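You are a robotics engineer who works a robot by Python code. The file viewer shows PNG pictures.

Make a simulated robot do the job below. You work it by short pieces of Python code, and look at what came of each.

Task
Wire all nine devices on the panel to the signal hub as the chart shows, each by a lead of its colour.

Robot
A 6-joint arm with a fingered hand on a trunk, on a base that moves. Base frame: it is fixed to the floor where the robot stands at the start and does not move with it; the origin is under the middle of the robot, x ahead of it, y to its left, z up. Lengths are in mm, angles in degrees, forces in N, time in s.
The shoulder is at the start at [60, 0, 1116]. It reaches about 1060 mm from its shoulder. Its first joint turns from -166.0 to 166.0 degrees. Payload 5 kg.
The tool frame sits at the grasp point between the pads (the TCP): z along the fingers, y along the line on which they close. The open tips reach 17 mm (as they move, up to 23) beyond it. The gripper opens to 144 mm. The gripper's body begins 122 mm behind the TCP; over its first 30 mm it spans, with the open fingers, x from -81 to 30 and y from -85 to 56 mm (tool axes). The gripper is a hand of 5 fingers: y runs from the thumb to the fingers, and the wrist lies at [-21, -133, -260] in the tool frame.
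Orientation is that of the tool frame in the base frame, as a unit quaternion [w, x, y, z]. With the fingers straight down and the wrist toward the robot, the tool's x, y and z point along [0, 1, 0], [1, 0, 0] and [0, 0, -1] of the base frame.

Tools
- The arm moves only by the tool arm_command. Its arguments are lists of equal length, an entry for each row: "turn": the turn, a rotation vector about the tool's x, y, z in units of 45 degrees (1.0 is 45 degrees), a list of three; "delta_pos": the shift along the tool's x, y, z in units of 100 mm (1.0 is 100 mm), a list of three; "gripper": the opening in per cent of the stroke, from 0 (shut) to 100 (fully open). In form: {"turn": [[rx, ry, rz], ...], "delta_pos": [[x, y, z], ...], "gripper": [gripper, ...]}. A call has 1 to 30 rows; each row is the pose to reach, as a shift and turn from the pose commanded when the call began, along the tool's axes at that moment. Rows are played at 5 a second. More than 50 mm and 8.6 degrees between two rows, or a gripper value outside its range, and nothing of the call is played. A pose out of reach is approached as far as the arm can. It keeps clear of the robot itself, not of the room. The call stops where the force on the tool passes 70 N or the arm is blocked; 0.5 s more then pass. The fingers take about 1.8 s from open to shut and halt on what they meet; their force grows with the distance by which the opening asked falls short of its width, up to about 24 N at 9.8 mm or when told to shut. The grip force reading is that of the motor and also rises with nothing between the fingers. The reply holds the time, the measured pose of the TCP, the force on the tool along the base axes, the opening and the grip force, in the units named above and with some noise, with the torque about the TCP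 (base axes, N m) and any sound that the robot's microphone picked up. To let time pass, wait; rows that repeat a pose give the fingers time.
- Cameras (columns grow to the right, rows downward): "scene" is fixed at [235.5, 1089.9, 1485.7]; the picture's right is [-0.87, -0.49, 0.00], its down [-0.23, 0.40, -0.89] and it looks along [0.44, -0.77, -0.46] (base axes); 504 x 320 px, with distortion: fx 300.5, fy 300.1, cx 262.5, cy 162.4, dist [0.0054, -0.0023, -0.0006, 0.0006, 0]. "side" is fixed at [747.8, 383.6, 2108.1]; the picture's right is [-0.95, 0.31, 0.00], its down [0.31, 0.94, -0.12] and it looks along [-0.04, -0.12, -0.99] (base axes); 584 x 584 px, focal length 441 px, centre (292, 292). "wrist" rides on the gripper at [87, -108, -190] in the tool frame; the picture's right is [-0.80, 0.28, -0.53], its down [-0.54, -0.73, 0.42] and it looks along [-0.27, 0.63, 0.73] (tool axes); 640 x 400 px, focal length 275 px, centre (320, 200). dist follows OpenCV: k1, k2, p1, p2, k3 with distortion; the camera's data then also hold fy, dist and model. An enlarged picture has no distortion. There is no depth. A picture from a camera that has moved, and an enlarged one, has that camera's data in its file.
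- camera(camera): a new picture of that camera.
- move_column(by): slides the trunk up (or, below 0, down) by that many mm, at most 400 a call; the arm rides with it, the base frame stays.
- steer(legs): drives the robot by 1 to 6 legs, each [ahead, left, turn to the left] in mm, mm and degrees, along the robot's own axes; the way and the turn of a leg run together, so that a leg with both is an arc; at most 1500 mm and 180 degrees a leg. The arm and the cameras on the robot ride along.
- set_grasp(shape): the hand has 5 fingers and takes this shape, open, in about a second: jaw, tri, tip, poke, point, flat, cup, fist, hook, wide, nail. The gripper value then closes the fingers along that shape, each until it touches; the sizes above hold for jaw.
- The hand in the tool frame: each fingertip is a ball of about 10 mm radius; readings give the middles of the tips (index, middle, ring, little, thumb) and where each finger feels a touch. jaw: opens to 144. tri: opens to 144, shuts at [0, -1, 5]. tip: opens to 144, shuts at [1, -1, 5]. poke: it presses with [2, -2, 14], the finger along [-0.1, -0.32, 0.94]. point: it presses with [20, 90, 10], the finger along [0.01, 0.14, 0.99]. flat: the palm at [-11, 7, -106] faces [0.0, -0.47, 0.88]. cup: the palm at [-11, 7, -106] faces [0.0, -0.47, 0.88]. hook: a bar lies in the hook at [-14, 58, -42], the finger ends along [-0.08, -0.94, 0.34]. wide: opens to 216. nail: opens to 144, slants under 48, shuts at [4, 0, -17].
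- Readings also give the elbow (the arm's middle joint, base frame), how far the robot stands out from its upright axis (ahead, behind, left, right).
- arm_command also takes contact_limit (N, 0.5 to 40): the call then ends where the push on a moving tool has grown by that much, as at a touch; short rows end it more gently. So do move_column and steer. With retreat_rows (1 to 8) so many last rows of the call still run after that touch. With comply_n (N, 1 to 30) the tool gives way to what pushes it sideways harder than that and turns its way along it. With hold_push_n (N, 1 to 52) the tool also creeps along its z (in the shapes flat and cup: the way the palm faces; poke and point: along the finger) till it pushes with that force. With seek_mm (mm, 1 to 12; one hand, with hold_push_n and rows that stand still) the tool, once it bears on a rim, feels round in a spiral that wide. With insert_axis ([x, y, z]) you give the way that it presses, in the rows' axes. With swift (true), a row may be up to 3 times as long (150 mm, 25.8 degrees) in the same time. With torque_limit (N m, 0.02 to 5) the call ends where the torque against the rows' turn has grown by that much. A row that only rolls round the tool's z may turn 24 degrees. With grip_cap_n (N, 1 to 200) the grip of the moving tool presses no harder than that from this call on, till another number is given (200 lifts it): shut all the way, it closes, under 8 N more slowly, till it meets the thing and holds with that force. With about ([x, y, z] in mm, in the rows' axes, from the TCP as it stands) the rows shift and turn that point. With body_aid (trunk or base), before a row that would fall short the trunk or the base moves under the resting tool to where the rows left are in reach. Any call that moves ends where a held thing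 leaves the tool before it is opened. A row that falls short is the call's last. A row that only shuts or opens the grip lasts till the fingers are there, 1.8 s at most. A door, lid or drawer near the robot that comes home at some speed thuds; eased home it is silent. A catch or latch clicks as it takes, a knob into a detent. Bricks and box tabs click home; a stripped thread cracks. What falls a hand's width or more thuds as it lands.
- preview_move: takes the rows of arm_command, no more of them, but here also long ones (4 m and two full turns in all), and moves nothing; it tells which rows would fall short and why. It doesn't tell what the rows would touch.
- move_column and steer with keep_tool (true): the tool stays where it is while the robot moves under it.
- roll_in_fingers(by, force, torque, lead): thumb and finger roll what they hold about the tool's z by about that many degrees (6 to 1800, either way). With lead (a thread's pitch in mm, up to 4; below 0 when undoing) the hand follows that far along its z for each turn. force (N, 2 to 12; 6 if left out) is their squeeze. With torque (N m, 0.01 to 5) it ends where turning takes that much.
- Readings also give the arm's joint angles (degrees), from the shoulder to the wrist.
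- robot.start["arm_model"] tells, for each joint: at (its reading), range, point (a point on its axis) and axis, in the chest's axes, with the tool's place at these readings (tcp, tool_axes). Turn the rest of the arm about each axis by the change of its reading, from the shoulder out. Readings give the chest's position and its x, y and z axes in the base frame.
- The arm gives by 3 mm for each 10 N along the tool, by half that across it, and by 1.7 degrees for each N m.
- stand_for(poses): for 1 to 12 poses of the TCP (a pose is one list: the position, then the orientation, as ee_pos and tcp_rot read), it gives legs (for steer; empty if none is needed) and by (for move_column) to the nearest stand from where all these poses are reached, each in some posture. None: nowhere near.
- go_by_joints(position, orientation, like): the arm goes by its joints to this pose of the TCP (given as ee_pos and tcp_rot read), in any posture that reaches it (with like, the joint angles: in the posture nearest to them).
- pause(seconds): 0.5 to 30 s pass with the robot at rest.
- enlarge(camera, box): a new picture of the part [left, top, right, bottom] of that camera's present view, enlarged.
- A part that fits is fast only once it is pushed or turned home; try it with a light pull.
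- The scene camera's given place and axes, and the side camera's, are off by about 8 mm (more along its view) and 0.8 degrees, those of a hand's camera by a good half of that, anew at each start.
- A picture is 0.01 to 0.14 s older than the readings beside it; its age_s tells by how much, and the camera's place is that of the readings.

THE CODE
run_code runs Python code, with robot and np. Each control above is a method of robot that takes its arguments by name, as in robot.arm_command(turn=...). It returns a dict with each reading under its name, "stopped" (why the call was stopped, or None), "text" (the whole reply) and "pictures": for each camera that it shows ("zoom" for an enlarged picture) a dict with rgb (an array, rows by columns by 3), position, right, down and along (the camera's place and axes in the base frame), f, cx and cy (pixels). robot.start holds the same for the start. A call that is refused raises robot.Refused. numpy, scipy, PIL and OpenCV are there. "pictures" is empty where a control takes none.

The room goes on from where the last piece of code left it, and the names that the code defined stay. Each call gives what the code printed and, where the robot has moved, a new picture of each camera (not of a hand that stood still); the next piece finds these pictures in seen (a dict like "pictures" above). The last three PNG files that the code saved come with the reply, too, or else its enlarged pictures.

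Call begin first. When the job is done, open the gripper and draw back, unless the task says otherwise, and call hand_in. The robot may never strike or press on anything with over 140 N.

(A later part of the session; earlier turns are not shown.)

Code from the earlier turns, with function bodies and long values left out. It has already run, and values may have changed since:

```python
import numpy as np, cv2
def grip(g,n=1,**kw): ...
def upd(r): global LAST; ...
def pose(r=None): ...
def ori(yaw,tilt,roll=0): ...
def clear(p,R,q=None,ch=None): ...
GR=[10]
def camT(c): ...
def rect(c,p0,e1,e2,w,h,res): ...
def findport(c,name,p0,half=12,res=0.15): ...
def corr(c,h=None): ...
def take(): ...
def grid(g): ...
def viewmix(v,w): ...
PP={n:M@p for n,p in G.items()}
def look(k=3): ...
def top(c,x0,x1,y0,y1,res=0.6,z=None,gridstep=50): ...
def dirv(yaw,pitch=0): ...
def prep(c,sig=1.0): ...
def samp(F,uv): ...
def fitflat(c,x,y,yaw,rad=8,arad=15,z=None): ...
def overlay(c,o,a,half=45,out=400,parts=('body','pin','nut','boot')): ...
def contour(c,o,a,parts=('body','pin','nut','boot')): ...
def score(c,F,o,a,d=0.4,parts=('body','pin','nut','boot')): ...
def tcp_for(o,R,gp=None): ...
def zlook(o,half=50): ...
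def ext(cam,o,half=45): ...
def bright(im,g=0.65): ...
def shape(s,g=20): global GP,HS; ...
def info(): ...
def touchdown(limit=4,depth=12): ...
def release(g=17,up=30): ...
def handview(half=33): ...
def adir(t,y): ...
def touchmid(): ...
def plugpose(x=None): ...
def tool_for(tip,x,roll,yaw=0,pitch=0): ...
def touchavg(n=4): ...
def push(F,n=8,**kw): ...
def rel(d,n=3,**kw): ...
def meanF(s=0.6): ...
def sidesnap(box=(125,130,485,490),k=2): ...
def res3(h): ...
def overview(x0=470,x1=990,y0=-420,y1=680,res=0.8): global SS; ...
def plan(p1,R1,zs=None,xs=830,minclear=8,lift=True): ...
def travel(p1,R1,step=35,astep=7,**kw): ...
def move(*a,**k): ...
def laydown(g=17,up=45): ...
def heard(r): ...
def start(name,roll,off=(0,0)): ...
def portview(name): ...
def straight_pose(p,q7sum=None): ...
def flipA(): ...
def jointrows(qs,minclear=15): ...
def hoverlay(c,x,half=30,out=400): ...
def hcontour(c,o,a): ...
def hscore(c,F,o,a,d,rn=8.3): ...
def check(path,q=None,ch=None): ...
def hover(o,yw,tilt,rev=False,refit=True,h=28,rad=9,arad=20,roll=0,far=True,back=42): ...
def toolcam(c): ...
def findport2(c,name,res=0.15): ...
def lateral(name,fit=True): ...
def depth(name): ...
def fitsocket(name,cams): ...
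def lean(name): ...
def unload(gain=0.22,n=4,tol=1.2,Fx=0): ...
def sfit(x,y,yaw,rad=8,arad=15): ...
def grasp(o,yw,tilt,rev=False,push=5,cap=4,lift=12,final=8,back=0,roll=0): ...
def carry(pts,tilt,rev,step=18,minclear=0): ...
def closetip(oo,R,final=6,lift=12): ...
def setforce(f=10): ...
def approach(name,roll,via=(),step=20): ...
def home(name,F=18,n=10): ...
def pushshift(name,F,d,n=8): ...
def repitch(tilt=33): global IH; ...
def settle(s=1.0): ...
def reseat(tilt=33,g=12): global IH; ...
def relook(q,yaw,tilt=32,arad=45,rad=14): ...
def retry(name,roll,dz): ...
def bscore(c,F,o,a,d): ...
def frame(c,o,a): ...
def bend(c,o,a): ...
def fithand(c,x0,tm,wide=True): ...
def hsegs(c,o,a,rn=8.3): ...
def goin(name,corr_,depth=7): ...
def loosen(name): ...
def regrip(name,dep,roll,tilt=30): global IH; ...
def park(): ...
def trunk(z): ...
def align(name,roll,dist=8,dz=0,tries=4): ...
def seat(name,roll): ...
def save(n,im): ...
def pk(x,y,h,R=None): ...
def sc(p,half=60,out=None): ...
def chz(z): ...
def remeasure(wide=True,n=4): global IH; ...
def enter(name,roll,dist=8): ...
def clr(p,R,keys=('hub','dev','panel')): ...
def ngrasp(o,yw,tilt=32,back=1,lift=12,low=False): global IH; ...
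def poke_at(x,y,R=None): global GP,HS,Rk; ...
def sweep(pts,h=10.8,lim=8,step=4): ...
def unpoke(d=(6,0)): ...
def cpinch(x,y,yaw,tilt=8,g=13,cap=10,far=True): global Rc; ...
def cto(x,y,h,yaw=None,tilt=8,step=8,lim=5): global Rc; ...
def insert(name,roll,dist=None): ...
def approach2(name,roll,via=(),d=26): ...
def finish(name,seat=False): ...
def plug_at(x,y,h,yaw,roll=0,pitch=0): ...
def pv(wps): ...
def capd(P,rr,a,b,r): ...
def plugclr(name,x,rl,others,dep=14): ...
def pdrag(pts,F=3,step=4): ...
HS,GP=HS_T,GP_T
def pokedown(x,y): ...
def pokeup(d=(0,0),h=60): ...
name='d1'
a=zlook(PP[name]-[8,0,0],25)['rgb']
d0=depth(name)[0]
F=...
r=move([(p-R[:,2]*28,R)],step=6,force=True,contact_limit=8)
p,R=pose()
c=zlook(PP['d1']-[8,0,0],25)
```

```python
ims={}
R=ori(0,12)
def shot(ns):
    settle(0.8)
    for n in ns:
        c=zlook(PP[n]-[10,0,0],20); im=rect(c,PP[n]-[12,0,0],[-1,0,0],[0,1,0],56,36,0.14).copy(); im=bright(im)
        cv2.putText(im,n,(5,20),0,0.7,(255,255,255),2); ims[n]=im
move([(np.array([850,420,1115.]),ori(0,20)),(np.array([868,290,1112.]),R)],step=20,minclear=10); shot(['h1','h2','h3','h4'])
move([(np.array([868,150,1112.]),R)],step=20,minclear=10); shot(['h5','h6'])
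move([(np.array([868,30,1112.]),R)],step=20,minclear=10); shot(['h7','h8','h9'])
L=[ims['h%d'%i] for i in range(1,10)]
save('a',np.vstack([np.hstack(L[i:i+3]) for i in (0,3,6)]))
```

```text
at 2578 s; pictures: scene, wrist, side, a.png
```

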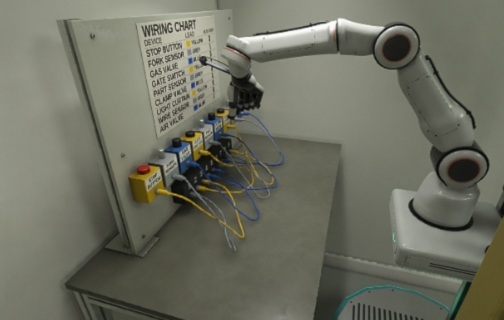

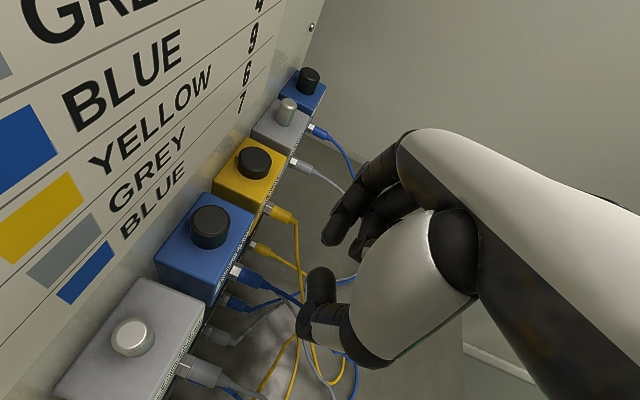

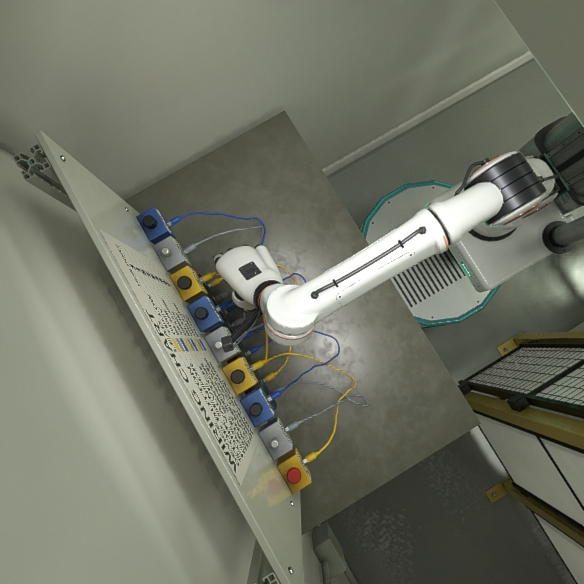

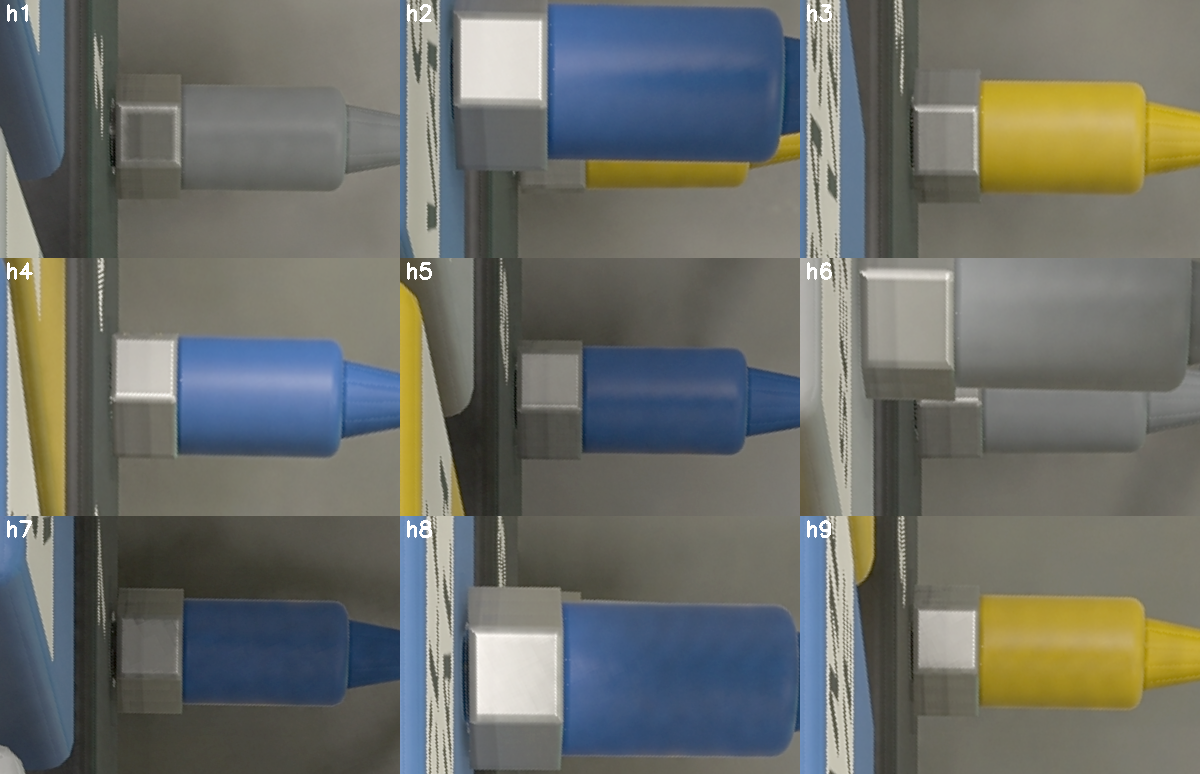

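```python
p,R=pose(); move([(p+[-90,0,10],R)],step=20)
for name in ('h2','h7'):
    print(name)
    oth=[k for k in PP if k!=name and abs(PP[k][1]-PP[name][1])<200]
    for t in (25,35,45,55,65):
        row=[]
        for r_ in (-30,-15,0,15,30,45):
            x=np.array([2.5,-1.5,-16.3,t,0.]); o_=plugclr(name,x,r_,oth,dep=14); o_.sort(key=lambda e:e[1])
            T_=tool_for(PP[name]+[14,0,0],x,r_); cl=clear(*T_)
            row.append('%s:%s %.0f(%d)|%s %.0f'%(r_,o_[0][0],o_[0][1],o_[0][2],cl[1],cl[0]))
        print(' ',t,' ; '.join(row))
```

```text
h2
  25 -30:dev -8(18)|dev -8 ; -15:h1 -12(3)|dev -8 ; 0:h1 -14(3)|hub 7 ; 15:h3 -12(0)|hub 7 ; 30:h4 -11(1)|hub 7 ; 45:d4 -3(5)|hub 7
  35 -30:h1 -2(3)|hub 8 ; -15:h1 -12(3)|hub 8 ; 0:h1 -14(3)|hub 8 ; 15:h3 -12(0)|hub 8 ; 30:h4 -10(1)|hub 8 ; 45:h4 1(1)|hub 8
  45 -30:h1 -1(3)|hub 8 ; -15:h1 -12(3)|hub 8 ; 0:h1 -14(3)|hub 8 ; 15:h3 -12(0)|hub 8 ; 30:h4 -5(1)|hub 8 ; 45:h4 7(1)|hub 8
  55 -30:h1 -0(3)|hub 9 ; -15:h1 -11(3)|hub 9 ; 0:h1 -15(3)|hub 9 ; 15:h3 -11(0)|hub 9 ; 30:h3 -0(0)|hub 9 ; 45:h3 10(0)|hub 9
  65 -30:h1 0(3)|table 8 ; -15:h1 -10(3)|hub 10 ; 0:h1 -15(3)|hub 10 ; 15:h3 -10(0)|table 7 ; 30:h3 0(0)|table 1 ; 45:h3 11(0)|table -1
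h7
  25 -30:h5 -10(4)|dev -8 ; -15:h6 -12(3)|dev -8 ; 0:h6 -14(3)|hub 7 ; 15:h8 -12(0)|hub 7 ; 30:h9 -11(1)|hub 7 ; 45:h9 -3(1)|hub 7
  35 -30:h5 -10(4)|hub 8 ; -15:h6 -12(3)|hub 8 ; 0:h6 -14(3)|hub 8 ; 15:h8 -12(0)|hub 8 ; 30:h9 -10(1)|hub 8 ; 45:h9 1(1)|hub 8
  45 -30:h5 -7(4)|hub 8 ; -15:h6 -12(3)|hub 8 ; 0:h6 -14(3)|hub 8 ; 15:h8 -12(0)|hub 8 ; 30:h9 -5(1)|hub 8 ; 45:h9 7(1)|hub 8
  55 -30:h5 -2(4)|hub 9 ; -15:h6 -11(3)|hub 9 ; 0:h6 -15(3)|hub 9 ; 15:h8 -11(0)|hub 9 ; 30:h8 -0(0)|hub 9 ; 45:h8 10(0)|hub 9
  65 -30:h6 0(3)|table 8 ; -15:h6 -10(3)|hub 10 ; 0:h6 -15(3)|hub 10 ; 15:h8 -10(0)|table 7 ; 30:h8 0(0)|table 1 ; 45:h8 11(0)|table -1
at 2580 s; pictures: scene, wrist, side
```

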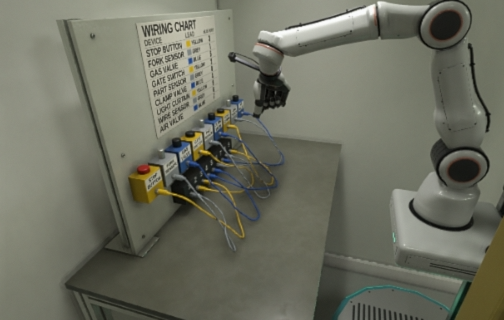

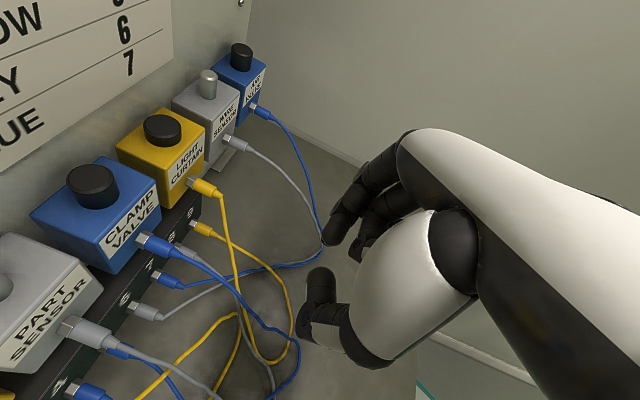

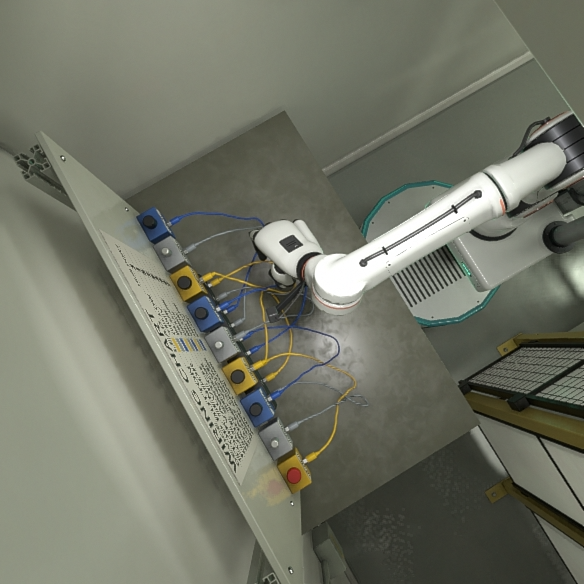

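```python
travel([620,-170,1120],ori(70,5)); settle(0.8)
upd(robot.set_grasp(shape='jaw')); GR[0]=100; upd(grip(100,3,grip_cap_n=200)); info()
overview(); A1=top(SS,880,960,-250,500,0.5,z=1045.2,gridstep=0); H1=top(SS,880,960,-80,330,0.274,z=930.5,gridstep=0)
upd(robot.pause(seconds=30))
im=overview(640,1000,-320,540,0.6); A2=top(SS,880,960,-250,500,0.5,z=1045.2,gridstep=0); H2=top(SS,880,960,-80,330,0.274,z=930.5,gridstep=0)
W=min(A1.shape[1],H1.shape[1])
save('a',im); save('b',np.vstack([A1[:,:W],A2[:,:W],H1[:,:W],H2[:,:W]])); info()
```

```text
w 137.9 gf 0.0 touch None meanF [ 0.1 -0.1  0.3] snd []
  w 137.9 gf 0.0 touch None meanF [ 0. -0.  0.] snd []
at 2621 s; pictures: scene, wrist, side, a.png, b.png
```

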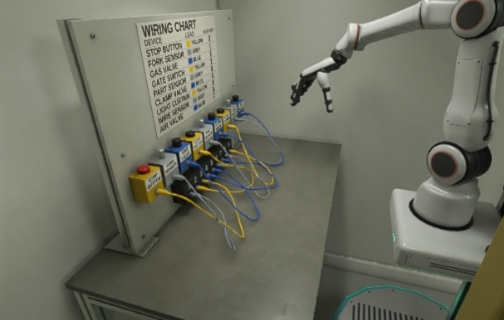

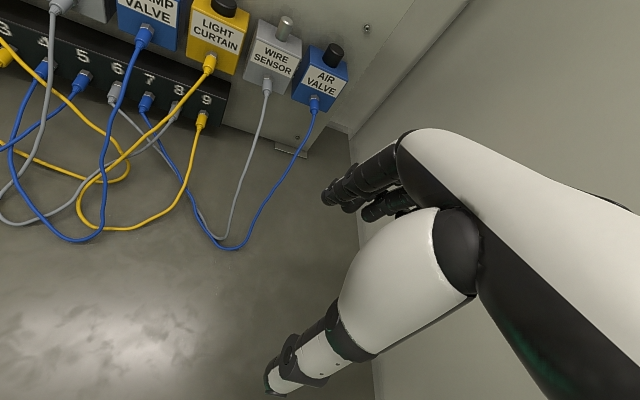

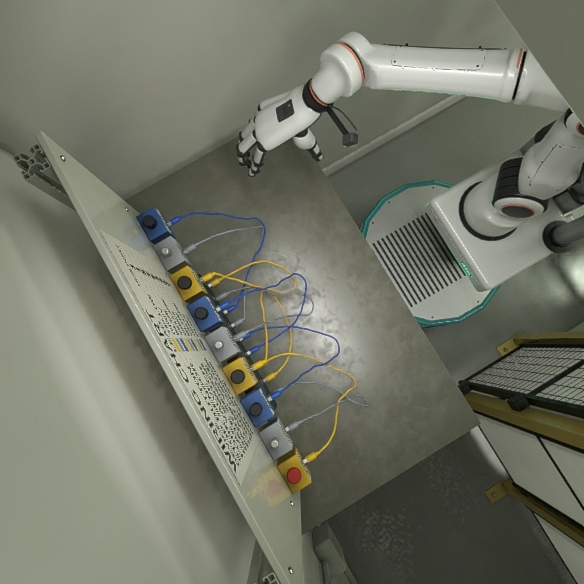

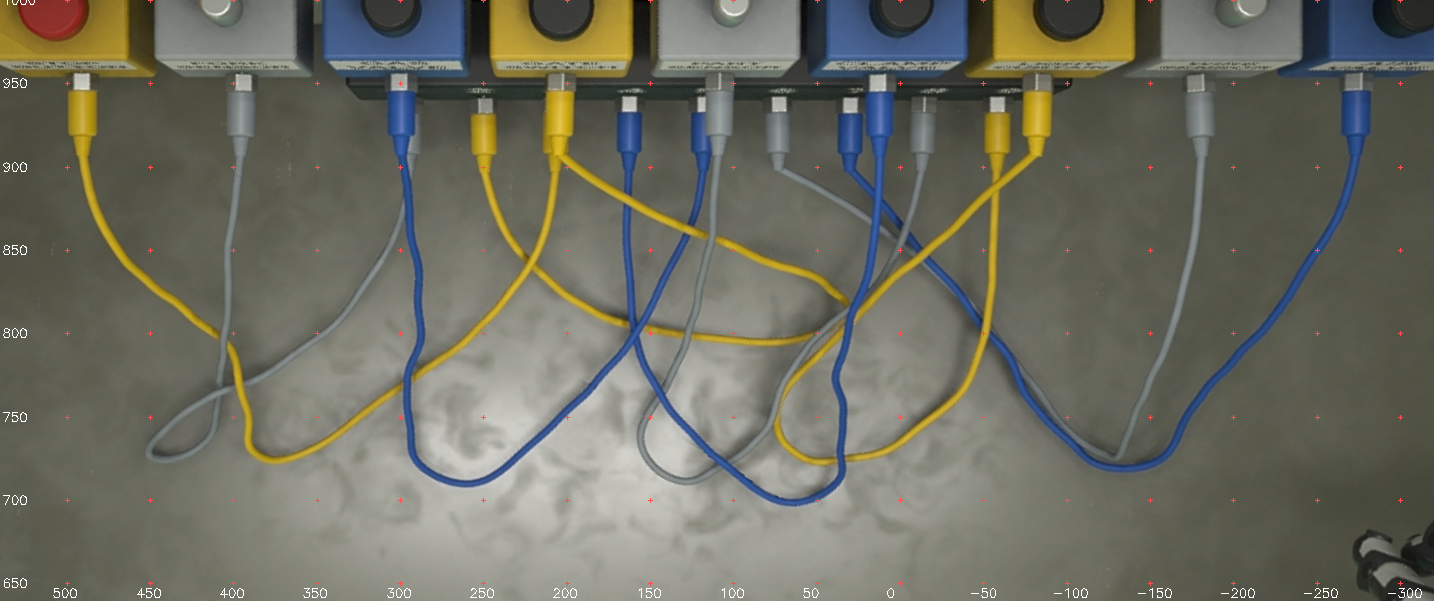

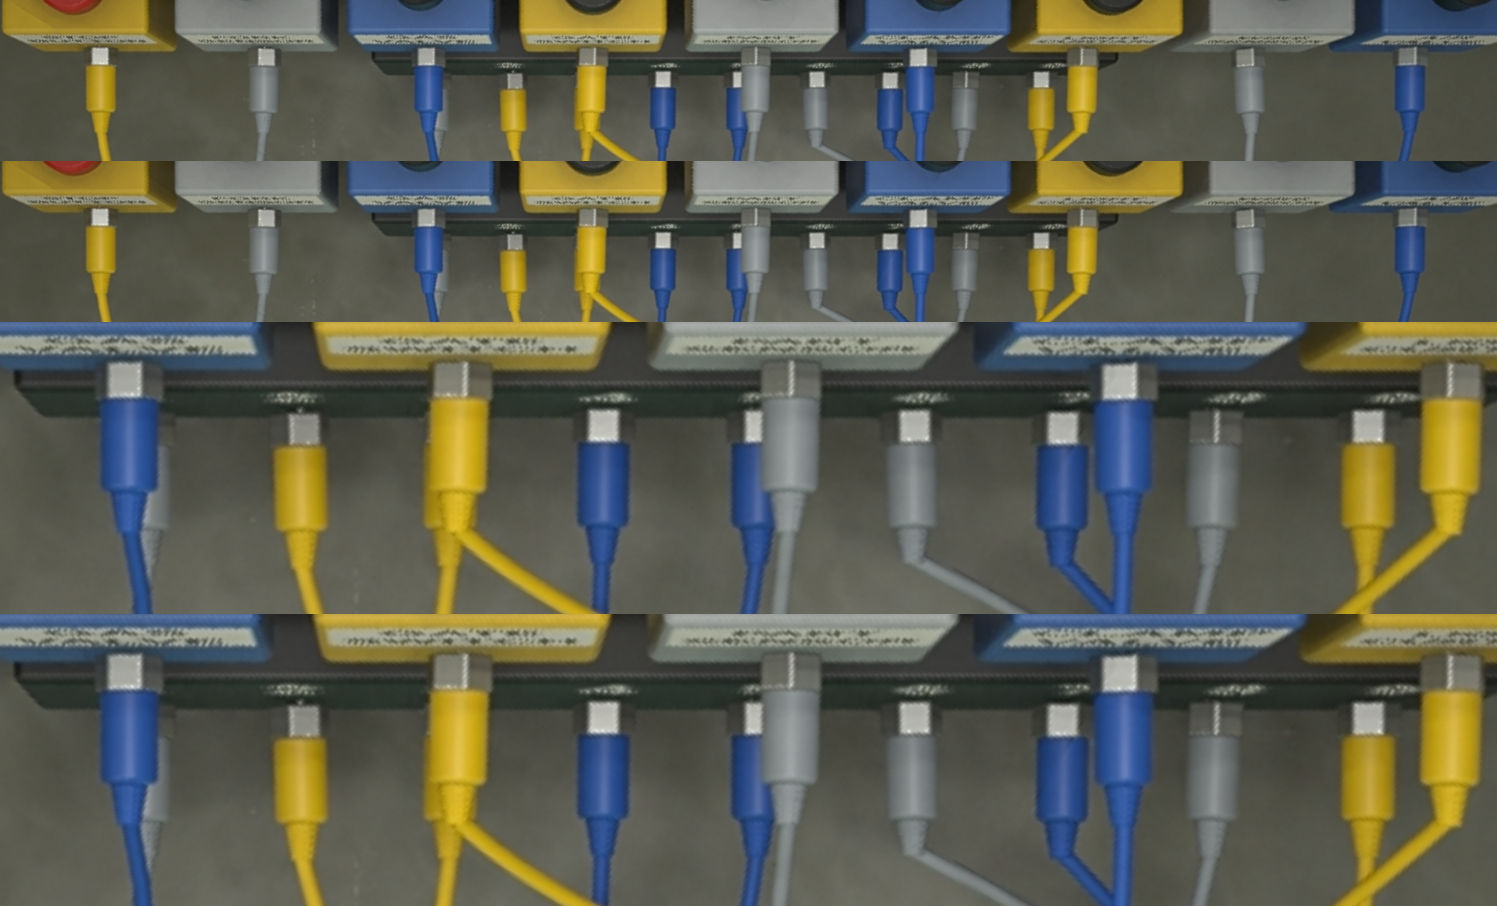

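Request:
hand_in()

```text
Handed in.
```

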